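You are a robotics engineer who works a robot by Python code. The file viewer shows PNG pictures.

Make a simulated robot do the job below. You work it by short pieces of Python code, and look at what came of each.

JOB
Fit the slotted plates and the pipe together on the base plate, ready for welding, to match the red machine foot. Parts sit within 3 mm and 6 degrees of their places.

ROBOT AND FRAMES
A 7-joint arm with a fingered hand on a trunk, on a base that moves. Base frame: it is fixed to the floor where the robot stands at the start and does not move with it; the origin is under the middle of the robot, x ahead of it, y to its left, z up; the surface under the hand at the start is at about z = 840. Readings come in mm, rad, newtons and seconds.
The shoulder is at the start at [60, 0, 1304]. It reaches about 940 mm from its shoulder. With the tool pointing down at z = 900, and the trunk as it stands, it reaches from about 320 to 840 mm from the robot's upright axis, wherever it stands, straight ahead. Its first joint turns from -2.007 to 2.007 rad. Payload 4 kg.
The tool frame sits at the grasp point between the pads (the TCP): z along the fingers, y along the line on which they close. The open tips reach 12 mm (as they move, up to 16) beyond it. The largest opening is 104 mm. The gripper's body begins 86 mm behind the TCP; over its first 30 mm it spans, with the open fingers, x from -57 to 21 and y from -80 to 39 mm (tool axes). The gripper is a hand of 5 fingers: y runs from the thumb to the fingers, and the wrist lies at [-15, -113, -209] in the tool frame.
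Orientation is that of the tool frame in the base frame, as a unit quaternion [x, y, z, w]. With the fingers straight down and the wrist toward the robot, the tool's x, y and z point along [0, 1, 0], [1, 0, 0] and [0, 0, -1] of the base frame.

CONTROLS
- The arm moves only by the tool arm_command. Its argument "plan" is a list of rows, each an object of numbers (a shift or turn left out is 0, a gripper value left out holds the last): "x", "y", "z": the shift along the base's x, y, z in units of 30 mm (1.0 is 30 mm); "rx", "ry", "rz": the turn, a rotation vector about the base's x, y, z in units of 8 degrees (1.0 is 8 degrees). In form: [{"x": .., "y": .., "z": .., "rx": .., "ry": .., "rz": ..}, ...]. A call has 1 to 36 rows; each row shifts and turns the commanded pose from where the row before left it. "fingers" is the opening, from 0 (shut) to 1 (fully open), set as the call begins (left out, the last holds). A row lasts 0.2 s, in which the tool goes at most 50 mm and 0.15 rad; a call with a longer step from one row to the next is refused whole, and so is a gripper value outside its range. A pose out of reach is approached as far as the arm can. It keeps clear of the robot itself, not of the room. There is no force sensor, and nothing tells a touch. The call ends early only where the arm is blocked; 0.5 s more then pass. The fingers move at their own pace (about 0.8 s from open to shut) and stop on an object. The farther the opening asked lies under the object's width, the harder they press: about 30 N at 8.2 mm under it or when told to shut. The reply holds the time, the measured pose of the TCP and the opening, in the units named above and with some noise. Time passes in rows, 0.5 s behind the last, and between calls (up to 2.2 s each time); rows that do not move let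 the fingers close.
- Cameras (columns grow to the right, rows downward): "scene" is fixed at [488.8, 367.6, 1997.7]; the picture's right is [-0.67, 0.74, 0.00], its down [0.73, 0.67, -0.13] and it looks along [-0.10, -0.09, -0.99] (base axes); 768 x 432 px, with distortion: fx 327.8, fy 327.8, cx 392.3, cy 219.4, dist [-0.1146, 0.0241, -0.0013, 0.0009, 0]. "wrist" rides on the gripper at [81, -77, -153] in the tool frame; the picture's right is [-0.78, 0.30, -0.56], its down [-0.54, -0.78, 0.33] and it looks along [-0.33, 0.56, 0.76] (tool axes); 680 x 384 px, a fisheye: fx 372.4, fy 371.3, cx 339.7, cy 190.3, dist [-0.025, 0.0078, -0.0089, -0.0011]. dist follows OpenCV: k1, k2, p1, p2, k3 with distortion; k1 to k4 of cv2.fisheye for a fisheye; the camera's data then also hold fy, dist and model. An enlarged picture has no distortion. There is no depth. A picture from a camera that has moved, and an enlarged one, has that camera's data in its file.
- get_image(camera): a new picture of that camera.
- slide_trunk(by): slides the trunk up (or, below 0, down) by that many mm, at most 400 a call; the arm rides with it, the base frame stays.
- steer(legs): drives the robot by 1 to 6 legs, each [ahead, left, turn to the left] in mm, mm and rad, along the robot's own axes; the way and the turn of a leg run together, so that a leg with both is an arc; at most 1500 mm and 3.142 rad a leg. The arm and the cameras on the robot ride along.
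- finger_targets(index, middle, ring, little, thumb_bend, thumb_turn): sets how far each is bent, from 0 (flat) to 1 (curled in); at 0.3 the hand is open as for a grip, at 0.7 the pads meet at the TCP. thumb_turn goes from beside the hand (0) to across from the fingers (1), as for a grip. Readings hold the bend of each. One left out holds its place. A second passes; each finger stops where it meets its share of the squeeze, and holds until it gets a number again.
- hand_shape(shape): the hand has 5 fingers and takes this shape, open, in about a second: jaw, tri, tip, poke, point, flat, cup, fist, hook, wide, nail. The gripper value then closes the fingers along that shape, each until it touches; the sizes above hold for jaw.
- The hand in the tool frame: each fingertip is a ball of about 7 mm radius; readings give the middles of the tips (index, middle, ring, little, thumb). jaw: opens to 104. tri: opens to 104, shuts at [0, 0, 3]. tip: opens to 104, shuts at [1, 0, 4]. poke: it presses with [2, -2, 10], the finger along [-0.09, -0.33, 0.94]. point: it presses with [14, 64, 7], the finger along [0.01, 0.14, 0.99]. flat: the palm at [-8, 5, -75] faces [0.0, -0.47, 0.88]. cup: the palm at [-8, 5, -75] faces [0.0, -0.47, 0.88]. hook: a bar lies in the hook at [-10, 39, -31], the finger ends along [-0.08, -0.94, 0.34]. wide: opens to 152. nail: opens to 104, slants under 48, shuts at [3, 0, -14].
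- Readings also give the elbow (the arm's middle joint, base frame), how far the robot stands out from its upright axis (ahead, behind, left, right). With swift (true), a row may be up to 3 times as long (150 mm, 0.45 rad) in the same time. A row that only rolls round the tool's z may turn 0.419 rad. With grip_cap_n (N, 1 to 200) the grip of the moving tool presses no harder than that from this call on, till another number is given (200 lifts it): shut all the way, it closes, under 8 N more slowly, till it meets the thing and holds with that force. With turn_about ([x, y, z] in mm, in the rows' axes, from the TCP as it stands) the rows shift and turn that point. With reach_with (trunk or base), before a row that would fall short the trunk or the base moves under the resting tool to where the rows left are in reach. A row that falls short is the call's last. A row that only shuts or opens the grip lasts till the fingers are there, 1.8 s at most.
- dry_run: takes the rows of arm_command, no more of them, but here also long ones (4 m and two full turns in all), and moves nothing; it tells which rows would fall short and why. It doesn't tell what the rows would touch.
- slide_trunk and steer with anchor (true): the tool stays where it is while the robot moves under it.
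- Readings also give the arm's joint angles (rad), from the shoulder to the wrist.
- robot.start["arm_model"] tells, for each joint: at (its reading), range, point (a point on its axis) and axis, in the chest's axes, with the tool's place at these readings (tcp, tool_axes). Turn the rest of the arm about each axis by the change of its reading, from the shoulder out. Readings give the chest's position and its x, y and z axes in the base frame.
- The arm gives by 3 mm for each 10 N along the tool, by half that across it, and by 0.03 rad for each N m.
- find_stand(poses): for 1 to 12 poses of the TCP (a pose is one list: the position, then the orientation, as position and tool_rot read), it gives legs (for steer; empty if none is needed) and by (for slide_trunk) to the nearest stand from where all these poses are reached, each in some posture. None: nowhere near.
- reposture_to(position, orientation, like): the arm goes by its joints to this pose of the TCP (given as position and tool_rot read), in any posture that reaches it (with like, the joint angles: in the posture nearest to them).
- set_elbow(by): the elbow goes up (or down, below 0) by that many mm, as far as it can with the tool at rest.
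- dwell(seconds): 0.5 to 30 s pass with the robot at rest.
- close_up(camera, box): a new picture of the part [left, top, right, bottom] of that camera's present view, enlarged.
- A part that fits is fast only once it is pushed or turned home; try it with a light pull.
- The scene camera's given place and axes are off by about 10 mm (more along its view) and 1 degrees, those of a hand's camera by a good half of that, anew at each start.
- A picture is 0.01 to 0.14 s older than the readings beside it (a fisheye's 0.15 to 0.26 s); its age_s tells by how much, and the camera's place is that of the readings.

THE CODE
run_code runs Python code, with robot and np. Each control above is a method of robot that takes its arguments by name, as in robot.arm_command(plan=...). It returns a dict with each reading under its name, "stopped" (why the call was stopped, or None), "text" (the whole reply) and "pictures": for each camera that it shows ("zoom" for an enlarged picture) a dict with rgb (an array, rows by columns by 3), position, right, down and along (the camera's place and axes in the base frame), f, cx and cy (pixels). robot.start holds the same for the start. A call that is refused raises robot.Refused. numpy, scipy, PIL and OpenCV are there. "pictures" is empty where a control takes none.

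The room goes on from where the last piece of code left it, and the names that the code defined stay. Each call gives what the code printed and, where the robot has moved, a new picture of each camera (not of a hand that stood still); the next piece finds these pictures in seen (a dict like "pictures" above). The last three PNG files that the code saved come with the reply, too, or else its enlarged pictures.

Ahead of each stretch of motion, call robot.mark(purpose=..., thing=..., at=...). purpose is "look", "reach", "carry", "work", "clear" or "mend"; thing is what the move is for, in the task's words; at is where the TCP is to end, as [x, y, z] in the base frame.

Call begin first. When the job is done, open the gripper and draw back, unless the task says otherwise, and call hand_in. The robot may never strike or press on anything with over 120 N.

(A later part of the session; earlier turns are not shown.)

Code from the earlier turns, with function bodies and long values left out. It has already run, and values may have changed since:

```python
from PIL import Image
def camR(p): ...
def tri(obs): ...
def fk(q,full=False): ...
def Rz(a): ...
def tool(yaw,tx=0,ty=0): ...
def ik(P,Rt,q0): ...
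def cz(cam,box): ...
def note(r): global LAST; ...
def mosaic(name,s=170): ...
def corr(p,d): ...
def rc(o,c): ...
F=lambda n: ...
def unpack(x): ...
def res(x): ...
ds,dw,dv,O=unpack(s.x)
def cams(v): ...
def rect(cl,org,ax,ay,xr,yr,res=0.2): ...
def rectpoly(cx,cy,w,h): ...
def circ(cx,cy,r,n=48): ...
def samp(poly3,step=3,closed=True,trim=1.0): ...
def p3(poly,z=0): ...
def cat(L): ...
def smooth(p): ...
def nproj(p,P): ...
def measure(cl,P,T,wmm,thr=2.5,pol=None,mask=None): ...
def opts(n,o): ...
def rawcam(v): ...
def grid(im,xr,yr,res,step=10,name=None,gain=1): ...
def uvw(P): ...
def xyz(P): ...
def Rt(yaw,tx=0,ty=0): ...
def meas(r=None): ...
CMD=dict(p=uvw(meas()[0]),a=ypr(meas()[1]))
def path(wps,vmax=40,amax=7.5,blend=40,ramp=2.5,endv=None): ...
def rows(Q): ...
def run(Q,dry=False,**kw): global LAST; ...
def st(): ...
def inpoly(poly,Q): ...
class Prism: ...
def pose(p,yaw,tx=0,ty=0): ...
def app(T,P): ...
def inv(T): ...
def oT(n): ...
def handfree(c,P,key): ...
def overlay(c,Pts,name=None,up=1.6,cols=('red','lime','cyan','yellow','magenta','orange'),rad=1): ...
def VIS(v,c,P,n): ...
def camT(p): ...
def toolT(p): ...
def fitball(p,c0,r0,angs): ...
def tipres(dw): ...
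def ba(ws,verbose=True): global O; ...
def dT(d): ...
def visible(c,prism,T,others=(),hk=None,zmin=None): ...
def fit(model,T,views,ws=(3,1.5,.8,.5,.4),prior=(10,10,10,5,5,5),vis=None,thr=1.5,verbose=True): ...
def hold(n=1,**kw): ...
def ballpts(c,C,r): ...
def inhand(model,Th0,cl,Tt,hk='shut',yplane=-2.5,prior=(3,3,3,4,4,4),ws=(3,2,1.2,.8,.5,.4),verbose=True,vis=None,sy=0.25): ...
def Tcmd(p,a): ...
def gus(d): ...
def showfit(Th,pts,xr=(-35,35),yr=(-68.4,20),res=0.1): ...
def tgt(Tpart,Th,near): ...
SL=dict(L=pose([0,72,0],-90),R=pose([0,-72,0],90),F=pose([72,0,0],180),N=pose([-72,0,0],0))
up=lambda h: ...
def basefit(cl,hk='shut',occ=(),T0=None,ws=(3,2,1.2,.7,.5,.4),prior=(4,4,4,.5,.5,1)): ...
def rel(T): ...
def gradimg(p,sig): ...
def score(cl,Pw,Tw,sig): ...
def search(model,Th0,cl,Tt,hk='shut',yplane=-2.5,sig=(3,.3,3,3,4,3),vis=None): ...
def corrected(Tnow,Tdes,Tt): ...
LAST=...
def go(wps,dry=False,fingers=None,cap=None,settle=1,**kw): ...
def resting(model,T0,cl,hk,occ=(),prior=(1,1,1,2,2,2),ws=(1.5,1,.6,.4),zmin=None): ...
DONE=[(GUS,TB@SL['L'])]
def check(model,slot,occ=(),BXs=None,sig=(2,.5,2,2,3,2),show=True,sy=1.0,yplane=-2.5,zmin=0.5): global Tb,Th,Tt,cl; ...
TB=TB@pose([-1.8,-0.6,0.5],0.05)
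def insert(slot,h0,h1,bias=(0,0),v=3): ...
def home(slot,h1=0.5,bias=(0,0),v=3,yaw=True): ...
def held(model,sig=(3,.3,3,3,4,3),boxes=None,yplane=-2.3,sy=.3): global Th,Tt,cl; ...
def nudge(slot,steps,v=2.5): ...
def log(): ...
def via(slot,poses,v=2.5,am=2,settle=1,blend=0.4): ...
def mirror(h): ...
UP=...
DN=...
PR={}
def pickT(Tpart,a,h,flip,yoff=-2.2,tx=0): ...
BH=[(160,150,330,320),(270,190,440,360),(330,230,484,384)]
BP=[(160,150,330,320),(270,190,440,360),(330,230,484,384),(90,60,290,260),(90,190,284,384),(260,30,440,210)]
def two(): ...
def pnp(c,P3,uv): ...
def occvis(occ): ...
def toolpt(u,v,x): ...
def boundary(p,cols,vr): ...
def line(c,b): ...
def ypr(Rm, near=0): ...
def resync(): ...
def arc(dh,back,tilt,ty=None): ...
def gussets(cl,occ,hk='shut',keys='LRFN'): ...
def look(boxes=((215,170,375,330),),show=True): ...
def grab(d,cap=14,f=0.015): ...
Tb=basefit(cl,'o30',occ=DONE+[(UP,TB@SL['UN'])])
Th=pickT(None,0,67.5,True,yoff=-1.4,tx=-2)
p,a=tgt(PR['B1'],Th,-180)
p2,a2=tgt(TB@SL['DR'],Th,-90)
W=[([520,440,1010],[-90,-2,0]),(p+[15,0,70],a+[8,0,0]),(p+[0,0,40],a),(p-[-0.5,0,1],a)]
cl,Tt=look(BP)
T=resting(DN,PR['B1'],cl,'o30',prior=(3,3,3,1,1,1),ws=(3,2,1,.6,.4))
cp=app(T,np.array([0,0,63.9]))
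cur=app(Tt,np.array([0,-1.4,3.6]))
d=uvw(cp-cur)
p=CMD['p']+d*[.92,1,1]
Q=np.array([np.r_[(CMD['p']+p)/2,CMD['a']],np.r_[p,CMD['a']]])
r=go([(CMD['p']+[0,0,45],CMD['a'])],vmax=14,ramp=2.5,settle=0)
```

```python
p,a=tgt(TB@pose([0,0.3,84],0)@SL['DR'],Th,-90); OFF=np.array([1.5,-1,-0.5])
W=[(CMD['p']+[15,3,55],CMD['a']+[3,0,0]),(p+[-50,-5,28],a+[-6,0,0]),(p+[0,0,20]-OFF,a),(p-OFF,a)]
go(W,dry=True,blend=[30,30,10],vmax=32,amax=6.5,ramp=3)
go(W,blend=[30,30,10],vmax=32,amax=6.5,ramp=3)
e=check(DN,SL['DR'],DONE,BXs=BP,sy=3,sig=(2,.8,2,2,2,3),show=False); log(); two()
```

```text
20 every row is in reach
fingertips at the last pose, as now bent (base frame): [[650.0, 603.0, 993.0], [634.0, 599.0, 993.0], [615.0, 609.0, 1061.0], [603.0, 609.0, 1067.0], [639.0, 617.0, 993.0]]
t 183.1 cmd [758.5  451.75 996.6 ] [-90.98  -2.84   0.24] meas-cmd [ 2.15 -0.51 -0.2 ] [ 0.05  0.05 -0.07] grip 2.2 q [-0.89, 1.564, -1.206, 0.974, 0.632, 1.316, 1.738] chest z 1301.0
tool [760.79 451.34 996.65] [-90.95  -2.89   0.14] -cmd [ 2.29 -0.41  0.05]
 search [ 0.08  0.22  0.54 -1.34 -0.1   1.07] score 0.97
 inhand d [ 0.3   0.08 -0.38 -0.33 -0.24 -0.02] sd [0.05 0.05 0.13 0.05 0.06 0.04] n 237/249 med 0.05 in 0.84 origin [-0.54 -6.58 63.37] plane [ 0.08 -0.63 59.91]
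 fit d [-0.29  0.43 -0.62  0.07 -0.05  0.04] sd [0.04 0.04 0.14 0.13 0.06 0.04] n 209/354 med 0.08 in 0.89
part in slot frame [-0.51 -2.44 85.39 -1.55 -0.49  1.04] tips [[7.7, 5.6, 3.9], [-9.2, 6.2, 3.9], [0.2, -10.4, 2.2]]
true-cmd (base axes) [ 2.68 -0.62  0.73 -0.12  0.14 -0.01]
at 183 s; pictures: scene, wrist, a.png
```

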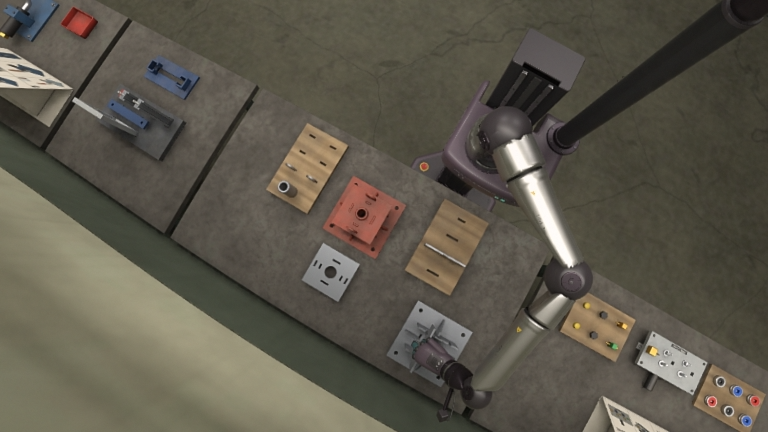

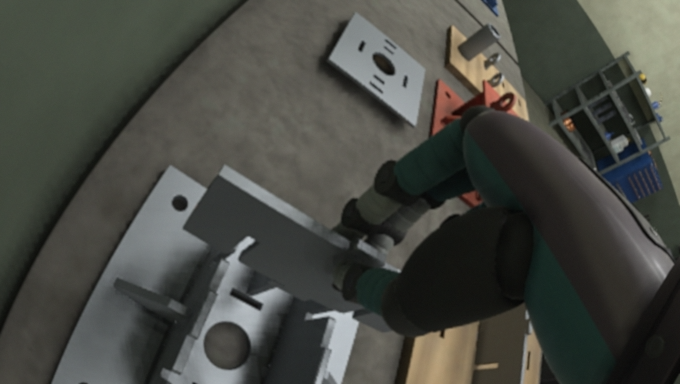

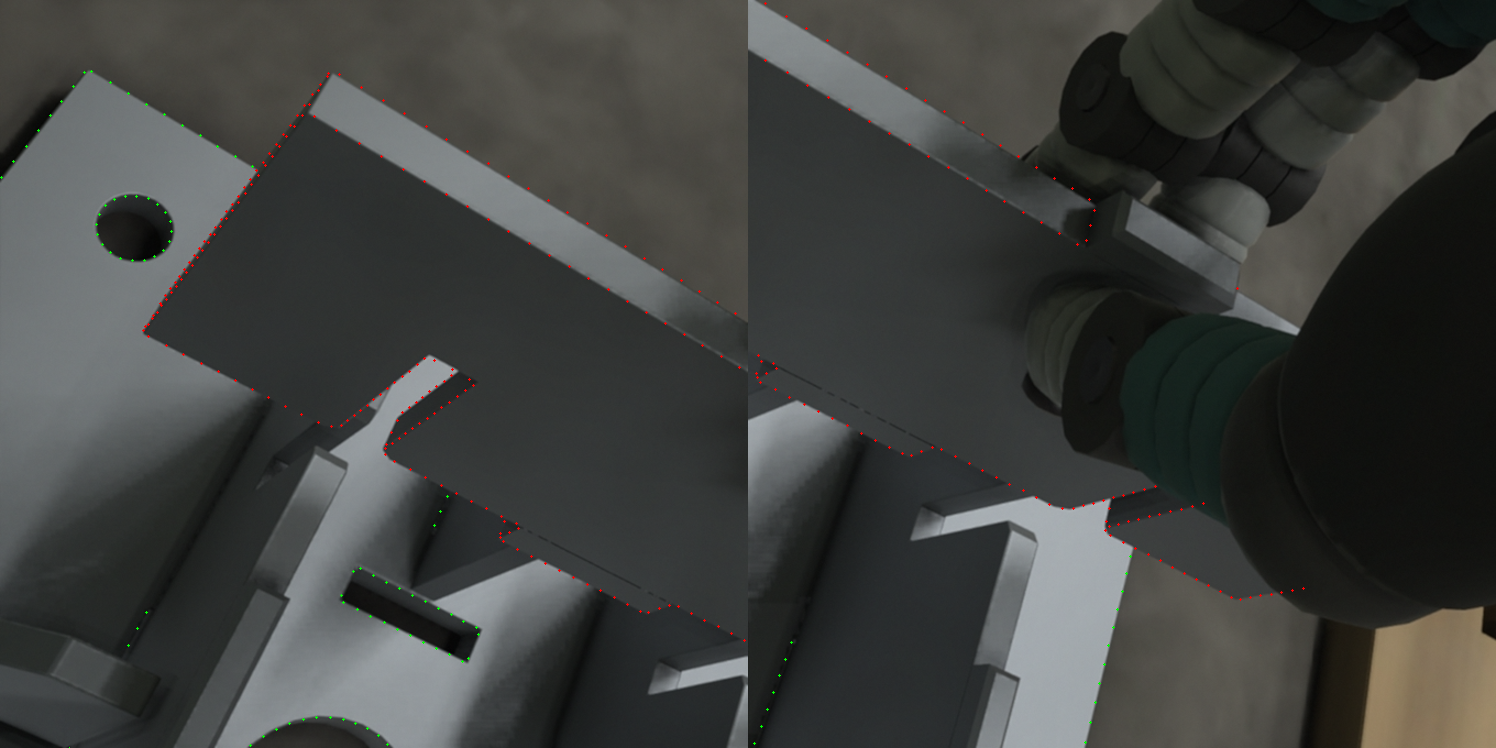

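```python
via(SL['DR'],[(0,-0.5,78,0,0,-0.1),(0,-0.5,72.5,0,0,-0.1)],v=3.5,am=1.2,blend=2)
e=check(DN,SL['DR'],DONE,BXs=BP,sy=3,sig=(1.5,.8,1.5,1.5,1.5,2),show=False); log(); two()
for k in('UF','UN'):
    T=resting(UP,Tb@SL[k],cl,'shut',occ=DONE[:4]+[(DN,Tt@Th)],prior=(1,1,.2,2,.2,2),ws=(1,.6,.4)); print(k,rel(inv(Tb@SL[k])@T))
```

```text
t 184.5 cmd [757.41 451.57 983.78] [-92.13  -4.38   0.74] meas-cmd [ 1.04 -0.54 -0.98] [0.16 0.04 0.11] grip 2.2 q [-0.89, 1.599, -1.206, 0.949, 0.627, 1.323, 1.789] chest z 1301.0
tool [759.03 450.4  982.33] [-92.14  -4.47   0.87] -cmd [ 1.62 -1.16 -1.45]
 search [0.14 0.25 0.29 0.02 0.43 0.12] score 0.98
 inhand d [ 0.24  0.04 -0.28 -0.32 -0.33 -0.06] sd [0.05 0.05 0.14 0.05 0.06 0.04] n 240/250 med 0.05 in 0.85 origin [-0.47 -6.89 63.33] plane [ 0.05 -0.63 59.89]
 fit d [-0.82 -0.08 -1.01 -0.02 -0.08 -0.  ] sd [0.04 0.04 0.14 0.13 0.06 0.04] n 184/320 med 0.07 in 0.92
part in slot frame [-0.27 -0.41 71.34 -0.35  0.3  -0.03] tips [[7.7, 5.6, 3.9], [-9.2, 6.2, 3.9], [-0.1, -10.4, 2.2]]
true-cmd (base axes) [ 2.64 -1.1  -0.45 -0.07 -0.05 -0.  ]
 fit d [ 0.36 -0.63 -0.02 -0.29 -0.1   0.13] sd [0.15 0.08 0.17 0.08 0.14 0.06] n 129/239 med 0.10 in 0.89
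UF [ 0.36 -0.63 -0.02 -0.29 -0.1   0.13]
 fit d [ 0.1  -0.37 -0.02 -0.02  0.03 -0.27] sd [0.15 0.12 0.2  0.11 0.17 0.13] n 81/248 med 0.13 in 0.72
UN [ 0.1  -0.37 -0.02 -0.02  0.03 -0.27]
at 184 s; pictures: scene, wrist, a.png
```

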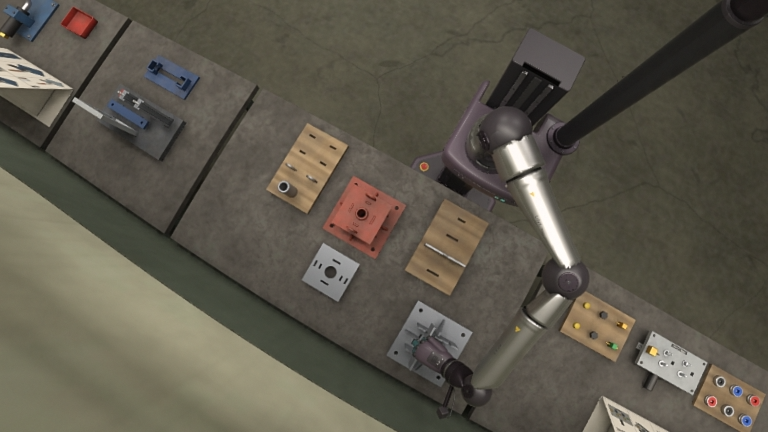

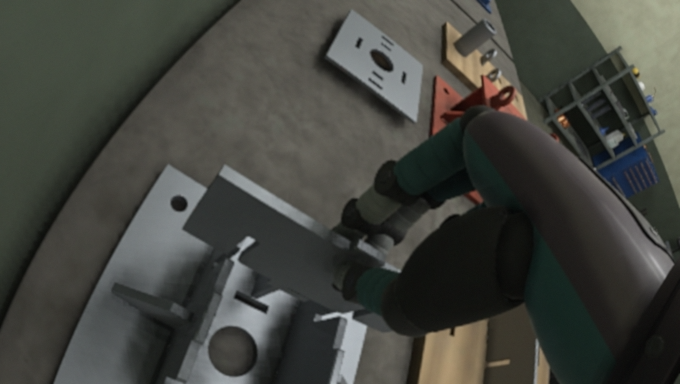

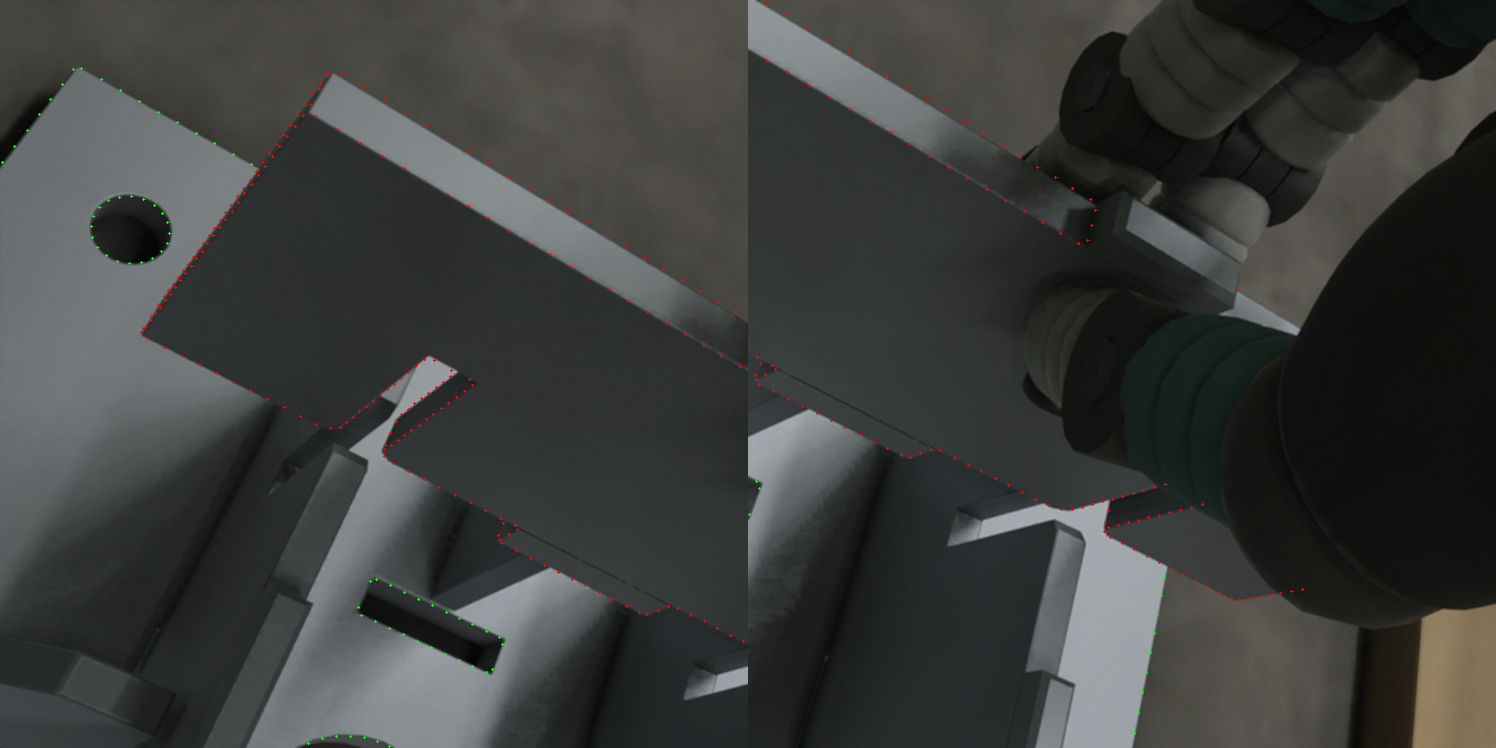

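```python
nudge(SL['DR'],[(0.3,0,-3),(0.3,0,-33)],v=5)
e=check(DN,SL['DR'],DONE,BXs=BP,sy=3,sig=(1.5,.8,1.5,1.5,1.5,2),show=False); log(); two()
```

```text
t 186.4 cmd [757.15 451.56 950.78] [-92.13  -4.38   0.74] meas-cmd [ 1.29 -0.12  1.02] [ 0.05 -0.19  0.1 ] grip 2.2 q [-0.873, 1.691, -1.229, 0.888, 0.695, 1.316, 1.824] chest z 1311.6
tool [759.66 451.81 950.68] [-92.22  -4.48   0.77] -cmd [ 2.51  0.25 -0.1 ]
 search [0.2  0.28 0.14 0.1  0.71 0.32] score 0.98
 inhand d [ 0.38  0.21 -0.41 -0.23 -0.44 -0.2 ] sd [0.05 0.07 0.2  0.06 0.07 0.04] n 181/207 med 0.07 in 0.87 origin [-0.3  -6.96 63.59] plane [-0.08 -0.72 60.15]
 fit d [ 0.05  1.28 -0.97  0.08 -0.03 -0.03] sd [0.04 0.04 0.13 0.12 0.07 0.04] n 187/336 med 0.09 in 0.92
part in slot frame [-0.01 -0.58 39.46 -0.38  0.51  0.04] tips [[7.7, 5.6, 3.9], [-9.2, 6.2, 3.9], [-0.1, -10.4, 2.2]]
true-cmd (base axes) [ 2.54 -0.84  0.93 -0.18  0.01 -0.06]
at 186 s; pictures: scene, wrist, a.png
```

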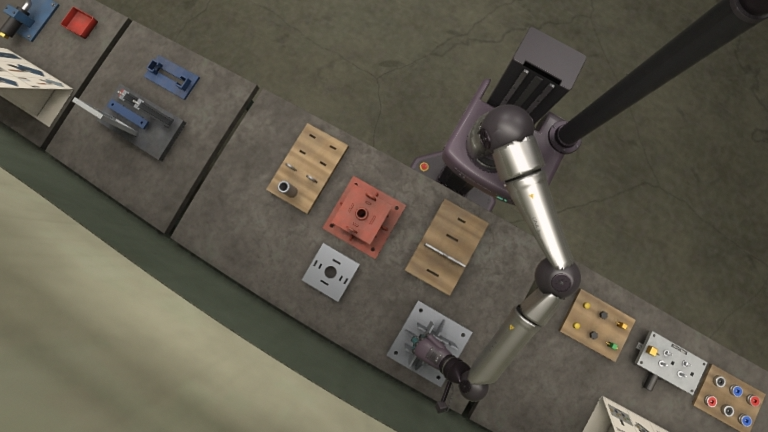

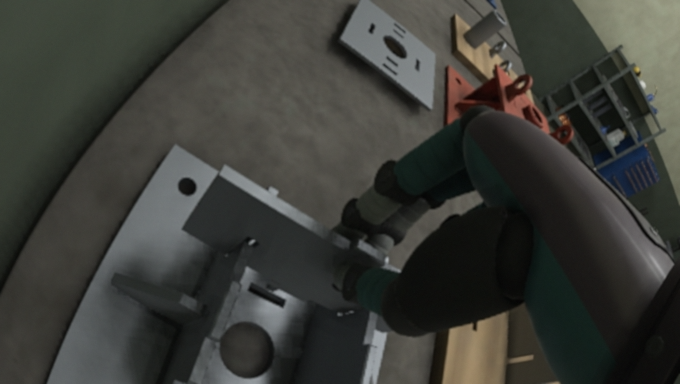

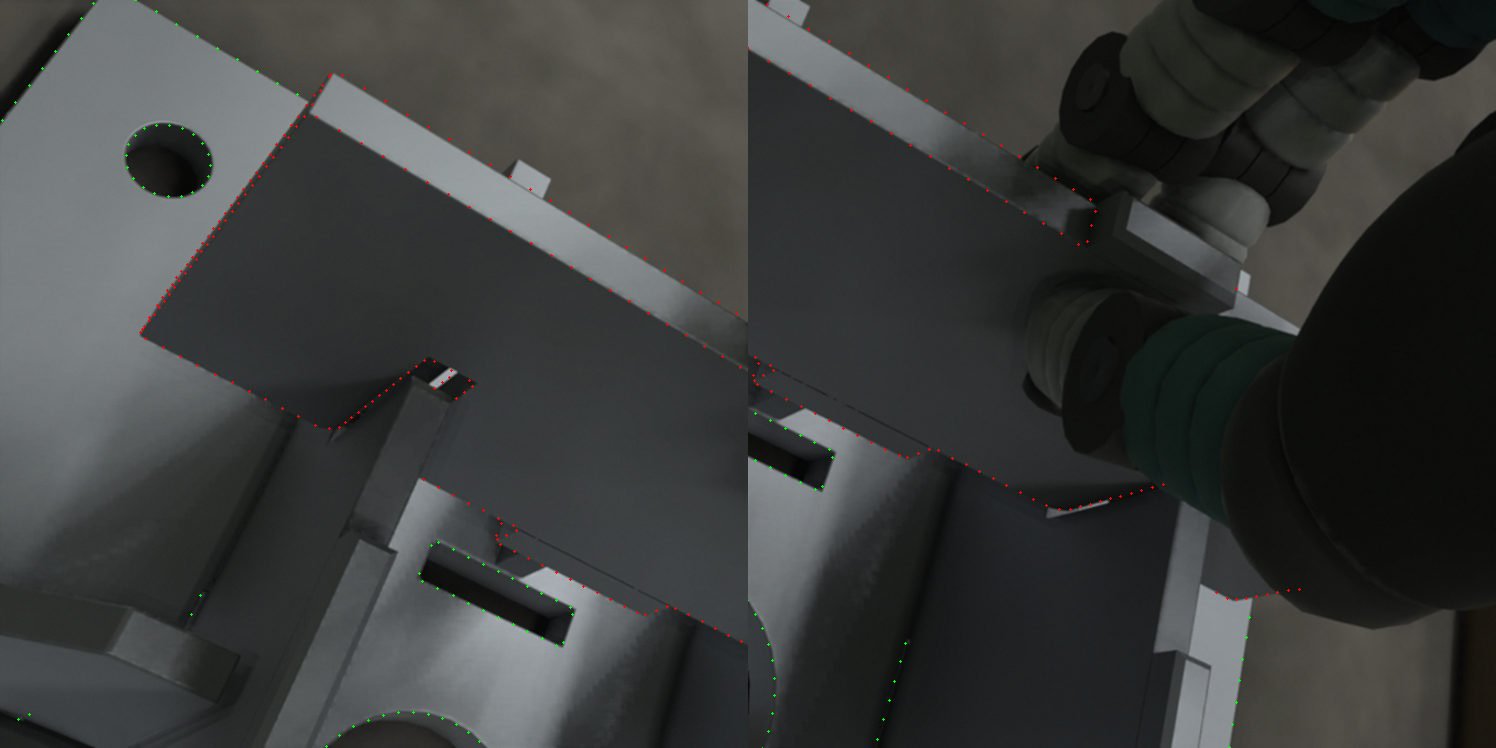

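```python
nudge(SL['DR'],[(0,0.55,-2.5),(0,0.55,-10)],v=3.5)
dz=(uvw(meas()[0])-CMD['p'])[2]
if dz<2.8: nudge(SL['DR'],[(0,0,-18)],v=5)
e=check(DN,SL['DR'],DONE,BXs=BP,sy=3,sig=(1.5,.8,1.5,1.5,1.5,2),show=False); log(); two()
```

```text
t 187.9 cmd [757.15 451.02 940.78] [-92.13  -4.38   0.74] meas-cmd [ 2.14 -0.81 -0.88] [ 0.05 -0.07  0.11] grip 0.9 q [-0.862, 1.707, -1.222, 0.869, 0.696, 1.311, 1.838] chest z 1311.6
t 189.3 cmd [757.16 451.05 922.78] [-92.13  -4.38   0.74] meas-cmd [ 1.94 -0.79 -0.58] [ 0.05 -0.19  0.1 ] grip 0.9 q [-0.846, 1.738, -1.211, 0.833, 0.696, 1.304, 1.866] chest z 1311.6
tool [758.11 449.08 921.92] [-92.29  -4.58   0.72] -cmd [ 0.95 -1.97 -0.86]
 search [-0.34  0.22  0.04  0.68 -0.03 -0.11] score 0.98
 inhand d [ 0.34  0.85 -2.15 -0.44 -0.09 -0.16] sd [0.05 0.15 0.37 0.08 0.07 0.06] n 116/149 med 0.03 in 0.94 origin [-0.33 -6.06 65.77] plane [ 0.02 -1.55 62.25]
 fit d [-1.84 -1.13 -0.53  0.07 -0.02 -0.05] sd [0.06 0.05 0.16 0.1  0.1  0.05] n 152/295 med 0.05 in 0.91
part in slot frame [-0.3   1.    8.15 -0.04  0.35 -0.29] tips [[7.7, 5.6, 3.9], [-9.2, 6.2, 3.9], [-0.2, -9.9, 3.5]]
true-cmd (base axes) [ 2.89 -0.73 -0.28 -0.27  0.05 -0.11]
at 189 s; pictures: scene, wrist, a.png
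```

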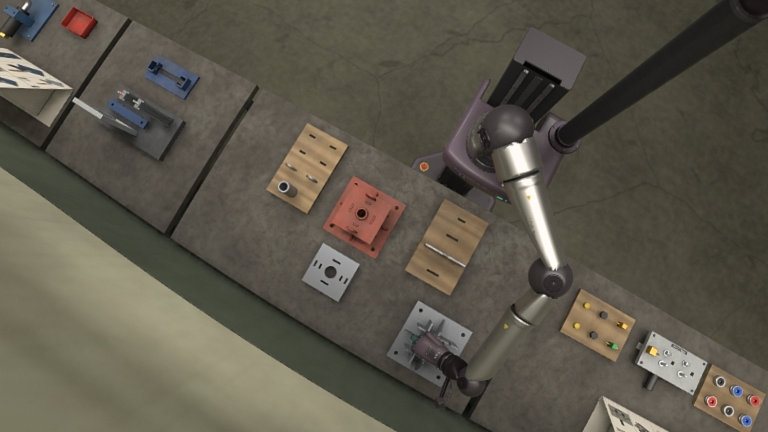

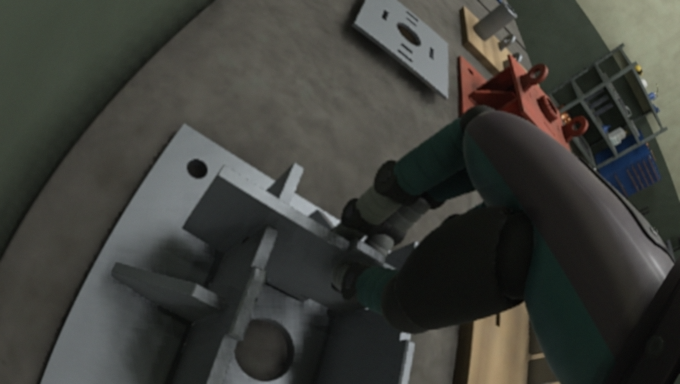

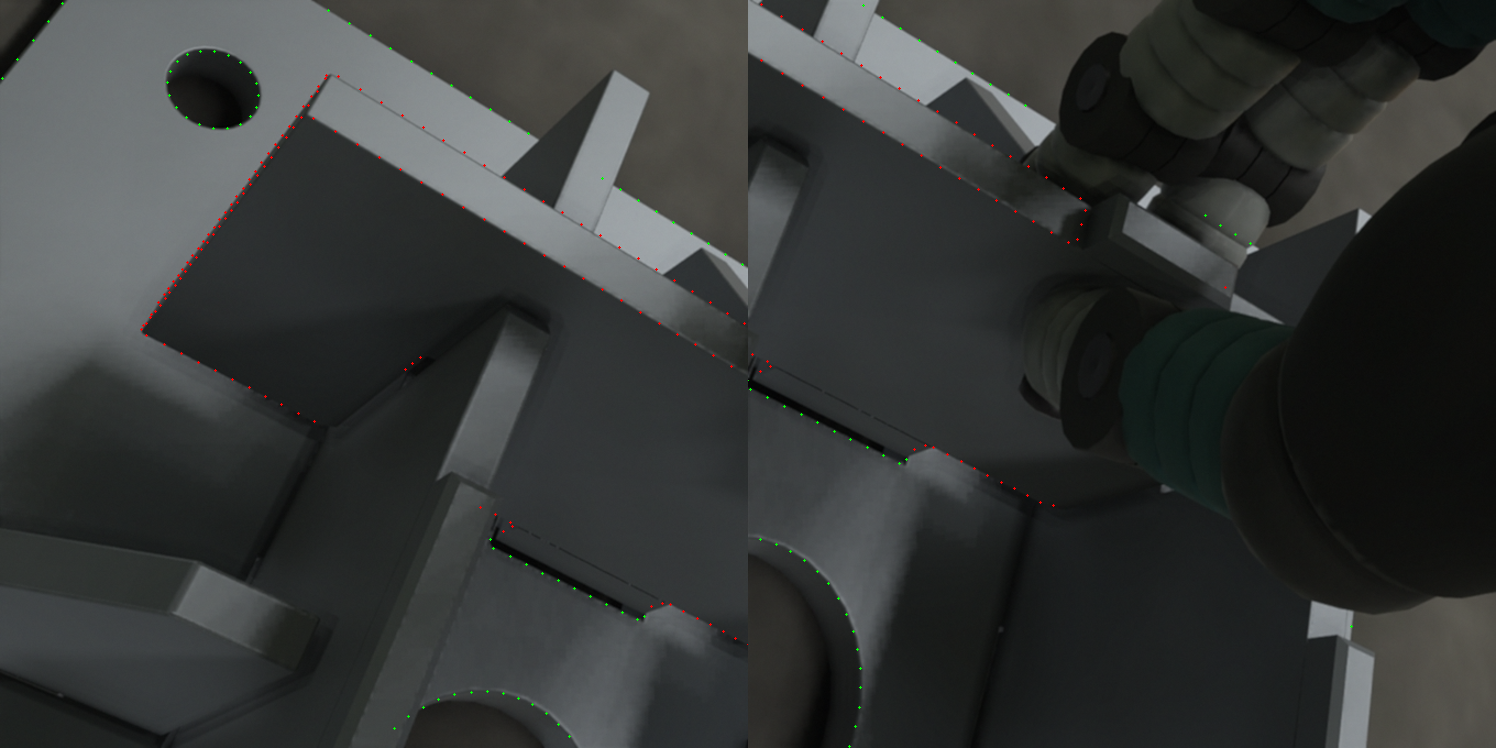

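```python
vv=lambda c,Pw: occvis(DONE)(c,Pw)&(app(inv(TB),Pw)[:,2]>0.5)
Th=inhand(DN,Th,cl,Tt,hk='thumb',ws=(.6,.5,.4,.3),sy=0.05,yplane=-1.65,vis=vv); e=rel(inv(Tb@SL['DR'])@Tt@Th); print(e)
nudge(SL['DR'],[(-e[0],-e[1],-0.5),(-e[0],-e[1],-4)],v=2)
e=check(DN,SL['DR'],DONE,BXs=BP,sy=0.05,yplane=-1.65,sig=(1.5,.3,1.5,1.5,1.5,2),show=False); log(); two()
```

```text
inhand d [-0.03 -0.46  1.1   0.22 -0.03 -0.03] sd [0.05 0.05 0.12 0.05 0.07 0.06] n 119/150 med 0.06 in 0.97 origin [-0.31 -6.43 64.63] plane [ 0.1  -0.01 61.22]
[-0.32  0.54  9.25  0.18  0.32 -0.32]
t 190.2 cmd [756.84 451.59 918.78] [-92.13  -4.38   0.74] meas-cmd [ 1.6  -1.49  1.12] [ 0.05 -0.19  0.1 ] grip 0.9 q [-0.846, 1.744, -1.208, 0.829, 0.696, 1.3, 1.871] chest z 1311.6
tool [760.83 450.56 919.15] [-92.2   -4.46   0.76] -cmd [ 3.98 -1.04  0.38]
 search [ 0.05  0.12 -0.28  0.51  0.47  0.34] score 0.97
 inhand d [-0.12 -0.35  0.25 -0.23  0.05 -0.06] sd [0.04 0.05 0.11 0.05 0.06 0.05] n 151/167 med 0.05 in 0.97 origin [ 0.27 -6.14 64.68] plane [ 0.11 -0.01 61.25]
 fit d [ 1.52  0.09  0.3   0.15  0.02 -0.03] sd [0.06 0.05 0.14 0.08 0.11 0.05] n 159/310 med 0.05 in 0.92
part in slot frame [-0.27  0.4   5.7   0.41  0.92  0.04] tips [[7.7, 5.6, 3.9], [-9.2, 6.2, 3.9], [-0.2, -9.9, 3.5]]
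true-cmd (base axes) [ 2.48 -0.88  0.18 -0.22 -0.04 -0.04]
at 190 s; pictures: scene, wrist, a.png
```

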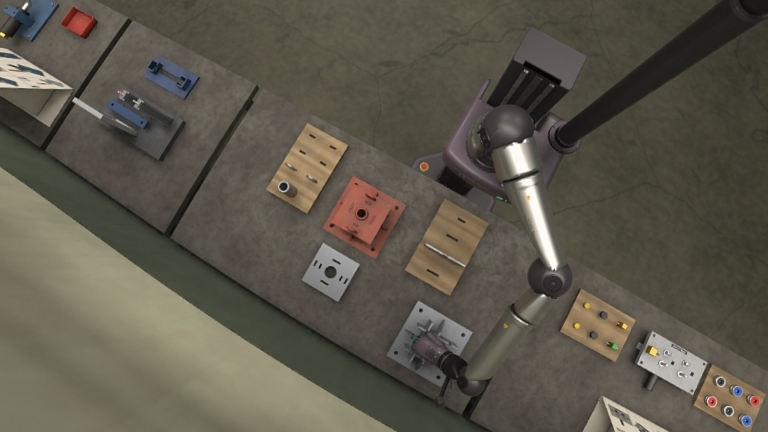

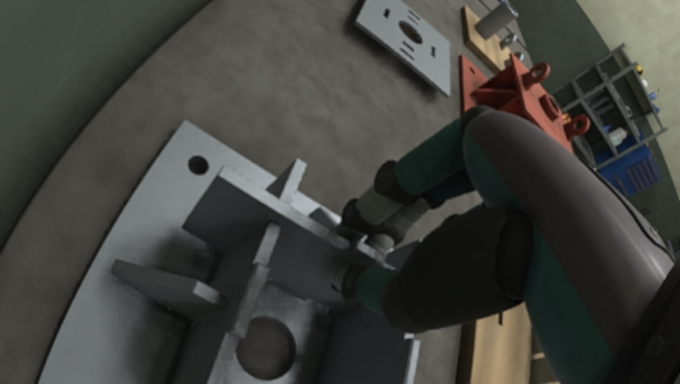

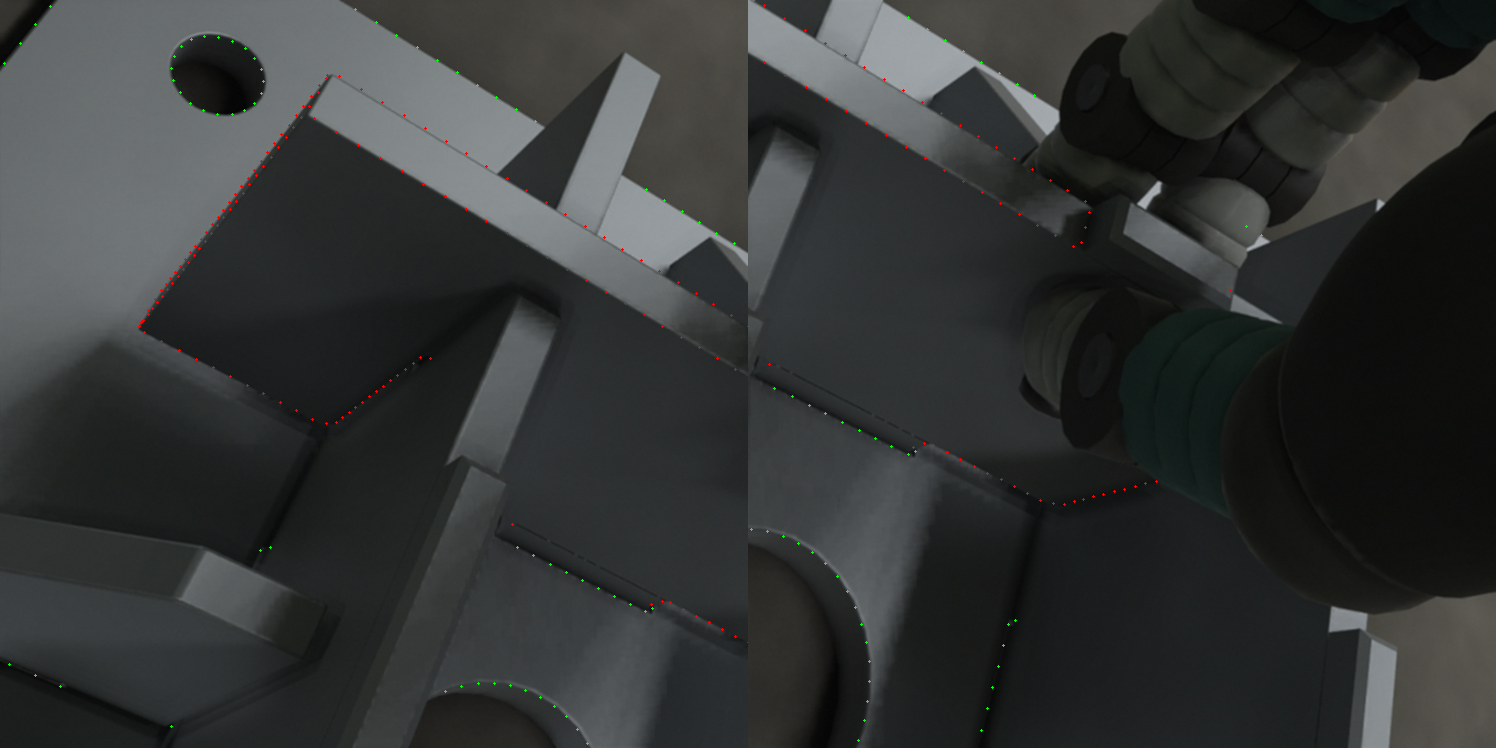

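```python
nudge(SL['DR'],[(0,-0.1,-4.2)],v=2)
robot.mark(purpose='clear',thing='slotted plate',at=xyz(CMD['p']+[0,0,80]).tolist())
hold(1,fingers=0.27)
cl,Tt=look(BP); Tb=basefit(cl,'o30',occ=DONE+[(DN,TB@SL['DR'])]); T=resting(DN,Tb@SL['DR'],cl,'o30',occ=DONE,prior=(1,.5,2,2,1,2)); print('seated',rel(inv(Tb@SL['DR'])@T))
Image.fromarray(np.hstack([overlay(c,[app(T,DN.P)[fit.last[0][1]]],up=1.1) for c in cl[:2]])).save('a.png')
DONE.append((DN,TB@SL['DR']))
Th=pickT(None,0,68,False,yoff=-1.6,tx=-3); p,a=tgt(PR['B3'],Th,0); print(p,a)
p2,a2=tgt(TB@SL['DL'],Th,90); print(p2,a2)
W=[(CMD['p']+[0,0,75],CMD['a']),(p+[15,0,70],a+[-8,0,0]),(p+[0,0,40],a),(p-[2,-1,0],a)]
go(W,dry=True,blend=[30,25,15])
go(W+[(p+[0,0,100],a),(p2+[0,0,110],a2),(p2,a2)],dry=True,blend=5,vmax=70,amax=13)
```

```text
t 191.1 cmd [756.85 451.7  914.58] [-92.13  -4.38   0.74] meas-cmd [ 0.93 -0.94  0.02] [ 0.05 -0.19  0.1 ] grip 0.9 q [-0.84, 1.751, -1.206, 0.817, 0.696, 1.299, 1.878] chest z 1311.6
t 192.6 cmd [756.85 451.7  914.58] [-92.13  -4.38   0.74] meas-cmd [ 0.86 -1.23 -0.08] [ 0.05 -0.07  0.11] grip 29.4 q [-0.838, 1.751, -1.206, 0.815, 0.696, 1.3, 1.878] chest z 1311.6
tool [760.18 451.81 914.29] [-92.19  -4.39   0.81] -cmd [ 3.34  0.11 -0.29]
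 fit d [ 1.15  1.69  0.56  0.17 -0.02  0.  ] sd [0.06 0.05 0.13 0.09 0.12 0.04] n 155/303 med 0.05 in 0.93
 fit d [-0.09  0.15 -1.52 -0.83  0.   -0.26] sd [0.09 0.32 0.77 0.51 0.12 0.12] n 132/136 med 0.08 in 0.94
seated [-0.09  0.15 -1.52 -0.83  0.   -0.26]
[473.73 383.66 924.13] [-0.21 -3.    0.  ]
[761.74 537.35 916.39] [89. -3.  0.]
18 every row is in reach
fingertips at the last pose, as now bent (base frame): [[395.0, 492.0, 921.0], [399.0, 474.0, 921.0], [372.0, 452.0, 980.0], [372.0, 440.0, 985.0], [354.0, 473.0, 920.0]]
22 every row is in reach
fingertips at the last pose, as now bent (base frame): [[612.0, 710.0, 913.0], [630.0, 714.0, 913.0], [652.0, 687.0, 972.0], [663.0, 686.0, 978.0], [630.0, 669.0, 912.0]]
at 193 s; pictures: scene, wrist, a.png
```

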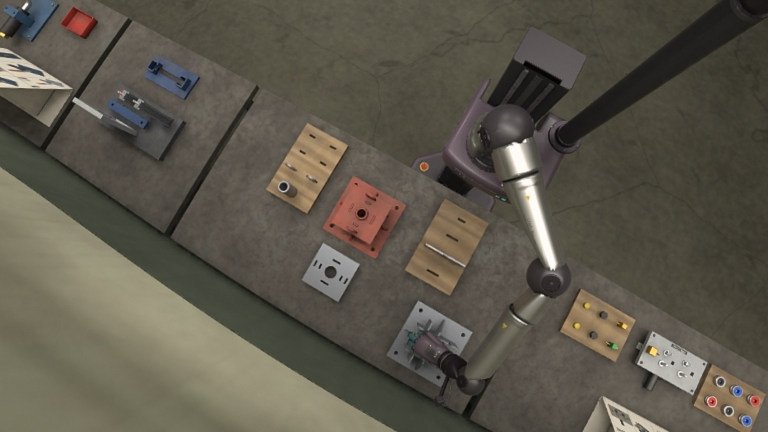

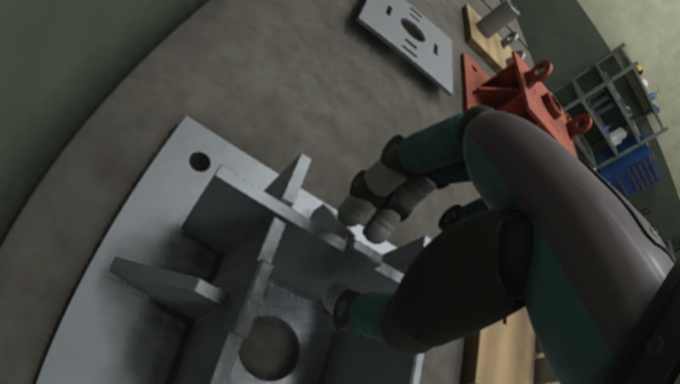

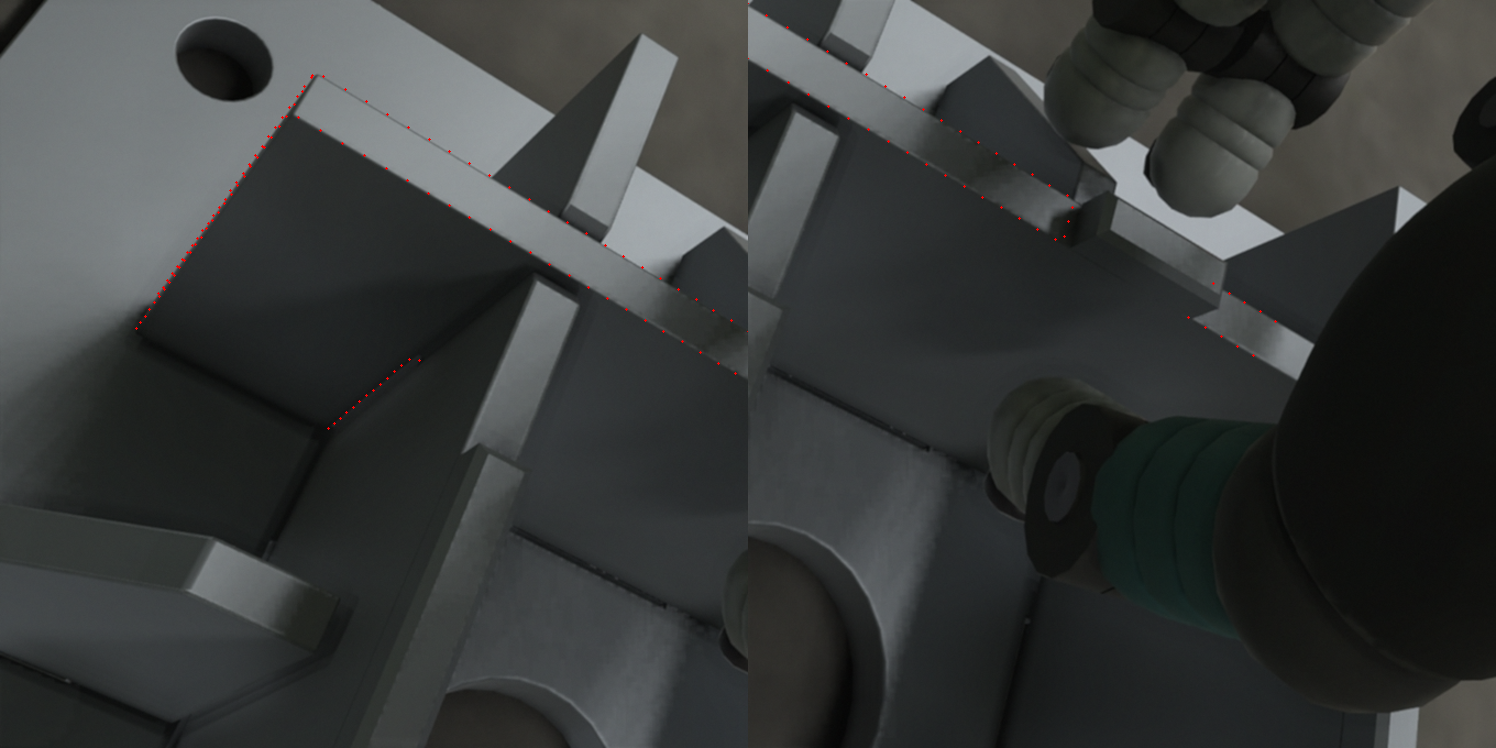

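```python
robot.mark(purpose='reach',thing='slotted plate',at=xyz(p).tolist())
go(W,blend=[30,25,15],amax=8)
cl,Tt=look(BP)
T=resting(DN,PR['B3'],cl,'o30',prior=(3,3,2,.5,.5,1),ws=(3,2,1,.6,.4)); print('in tool',rel(inv(Th)@inv(Tt)@T),LAST['elbow'])
overlay(cl[0],[app(T,DN.P)[fit.last[0][1]]],'a.png',up=1.0)
cp=app(T,np.array([0,0,64.4])); cur=app(Tt,np.array([0,-1.6,3.6])); d=uvw(cp-cur); print(d)
Tr=fit(opts('rB',np.r_[0,0,0,0,O['rB'][4:]]),oT('rB'),[(cl,'o30')],ws=(4,3,2,1,.6),prior=(4,4,4,.2,.2,.3)); print(uvw(app(Tr@pose([35.1,0,0],90),np.array([0,0,64.4]))-cur))
```

```text
t 196.3 cmd [471.73 384.66 924.13] [-0.21 -3.    0.  ] meas-cmd [ 0.71 -2.67  0.27] [-0.28  0.14  0.1 ] grip 29.4 q [-0.819, 1.265, -0.377, 2.433, 0.134, -1.054, 0.703] chest z 1305.1
tool [472.81 383.34 923.73] [-0.7  -2.77  0.11] -cmd [ 1.09 -1.32 -0.4 ]
 fit d [-0.21  1.78 -1.43  0.13 -0.21 -0.08] sd [0.08 0.19 0.36 0.23 0.1  0.1 ] n 158/161 med 0.04 in 0.87
in tool [-0.05  0.59 -1.04 -0.09 -0.09  0.4 ] [282.1, 642.6, 1409.8]
[-0.7  -0.14 -1.04]
 fit d [-1.75 -0.3  -1.74  0.14  0.   -0.04] sd [0.54 0.06 0.27 0.13 0.2  0.05] n 70/157 med 0.02 in 1.00
[-0.82 -0.17 -1.35]
at 196 s; pictures: scene, wrist, a.png
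```

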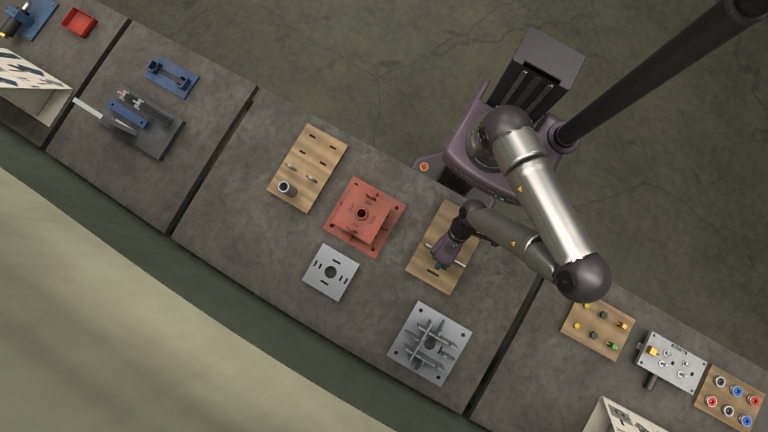

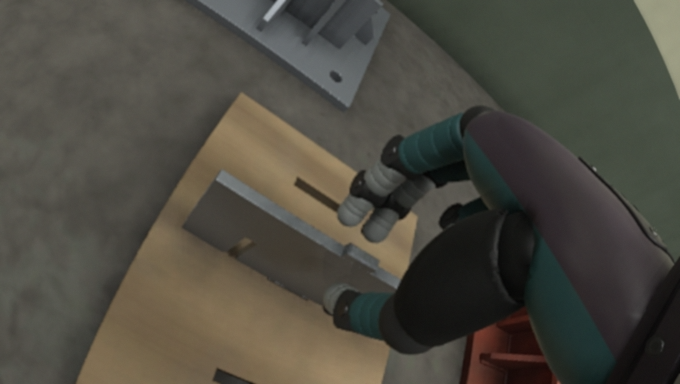

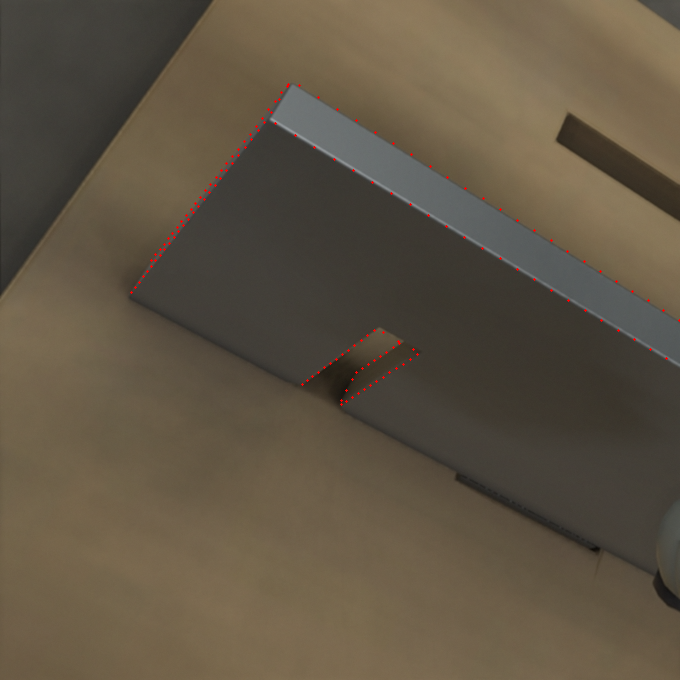

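```python
grab([-0.7,0,-1.3])
robot.mark(purpose='carry',thing='slotted plate',at=xyz([762,537,916]).tolist())
r=go([(CMD['p']+[0,0,45],CMD['a'])],vmax=14,ramp=2.5,settle=0); print(r['fingertips'],r['bend'])
held(DN,boxes=BH,sig=(2,1,2,3,2,3),sy=3); print(tgt(TB@SL['DL'],Th,90))
```

```text
t 197.3 cmd [471.03 384.66 922.83] [-0.21 -3.    0.  ] meas-cmd [ 1.52 -1.26  0.97] [-0.28  0.14  0.1 ] grip 5.8 q [-0.819, 1.269, -0.375, 2.428, 0.138, -1.054, 0.703] chest z 1305.1
t 198.2 cmd [471.03 384.66 922.83] [-0.21 -3.    0.  ] meas-cmd [ 1.52 -1.26  0.67] [-0.28  0.14  0.1 ] grip 1.1 q [-0.819, 1.271, -0.375, 2.428, 0.138, -1.054, 0.703] chest z 1305.0
[[8.9, 6.9, 2.5], [-8.6, 5.9, 4.7], [-25.0, -7.0, -59.6], [-35.2, -7.3, -65.4], [-0.5, -10.6, 3.1]] [0.7, 0.7, 0.98, 0.99, 0.68, 1.0]
t 199.9 cmd [471.03 384.66 967.83] [-0.21 -3.    0.  ] meas-cmd [ 1.98 -1.98  2.37] [-0.28  0.14  0.1 ] grip 0.7 q [-0.829, 1.084, -0.435, 2.525, 0.072, -0.979, 0.675] chest z 1305.0
[[8.2, 5.5, 3.8], [-8.6, 5.9, 4.7], [-25.5, -5.5, -65.7], [-38.1, -6.5, -70.6], [-0.5, -10.6, 3.1]] [0.7, 0.7, 1.0, 1.0, 0.68, 1.0]
tool [472.62 382.16 968.69] [-0.63 -2.8   0.03] -cmd [ 1.59 -2.5   0.86]
 search [-0.52 -0.87  1.83  0.34  0.33 -1.65] score 0.98
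 inhand d [-0.03  0.25  0.37  0.2  -0.08  0.13] sd [0.05 0.05 0.12 0.05 0.06 0.04] n 250/255 med 0.06 in 0.97 origin [-0.9  -5.32 65.69] plane [ 0.62  0.83 62.16]
(array([761.08, 537.2 , 914.2 ]), array([90.5 , -3.54,  0.23]))
at 200 s; pictures: scene, wrist, a.png
```

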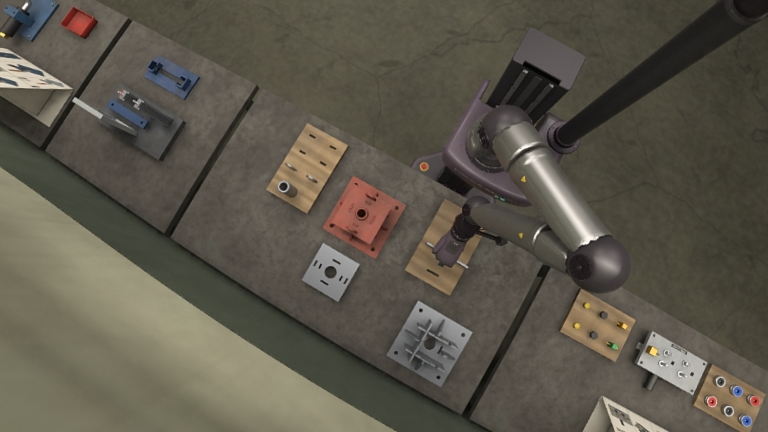

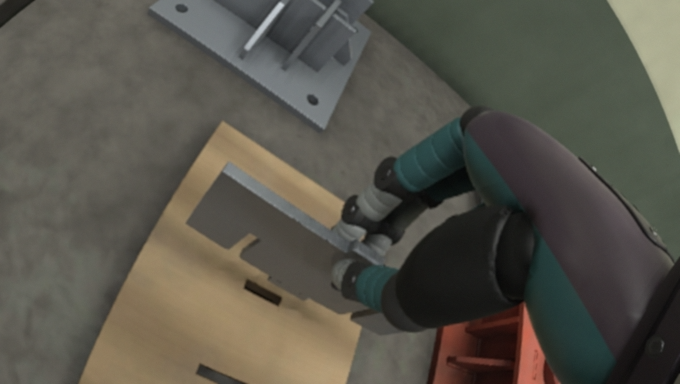

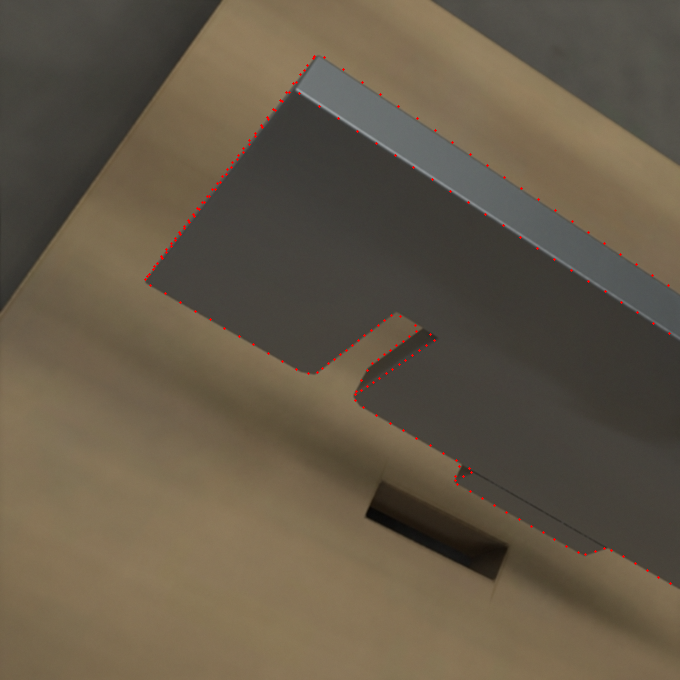

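```python
p,a=tgt(TB@pose([0,-0.3,84],0)@SL['DL'],Th,90); OFF=np.array([1.8,-1,0])
W=[(CMD['p']+[25,12,52],CMD['a']+[5,0,0]),(p+[-50,-15,28],a+[-6,0,0]),(p+[0,0,20]-OFF,a),(p-OFF,a)]
go(W,blend=[30,30,10],vmax=32,amax=6.5,ramp=3)
e=check(DN,SL['DL'],DONE,BXs=BP,sy=3,sig=(2,.8,2,2,2,3),show=False); log(); two()
```

```text
t 204.7 cmd [759.27 537.9  998.2 ] [90.5  -3.54  0.23] meas-cmd [ 1.75 -4.41 -0.3 ] [-0.05  0.04  0.05] grip 0.3 q [-0.393, 1.265, -0.482, 1.065, -1.794, -1.189, 1.031] chest z 1304.6
tool [762.21 534.52 998.39] [90.52 -3.58  0.14] -cmd [ 2.94 -3.37  0.19]
 search [-0.23 -0.63  0.38 -0.13 -0.48  0.79] score 0.96
 inhand d [-0.26 -0.13 -0.72  0.4   0.15 -0.02] sd [0.04 0.05 0.11 0.04 0.05 0.03] n 229/253 med 0.03 in 0.93 origin [-0.86 -5.46 66.02] plane [ 0.95  1.19 62.48]
 fit d [-0.48 -0.2  -0.46 -0.01 -0.23  0.03] sd [0.04 0.05 0.13 0.12 0.06 0.04] n 202/353 med 0.05 in 0.88
part in slot frame [-2.09  2.53 84.3   0.21 -0.46  0.75] tips [[8.2, 5.5, 3.8], [-8.6, 5.9, 4.7], [-1.2, -9.8, 2.7]]
true-cmd (base axes) [ 4.1  -3.15  0.65  0.05  0.13 -0.02]
at 205 s; pictures: scene, wrist, a.png
```

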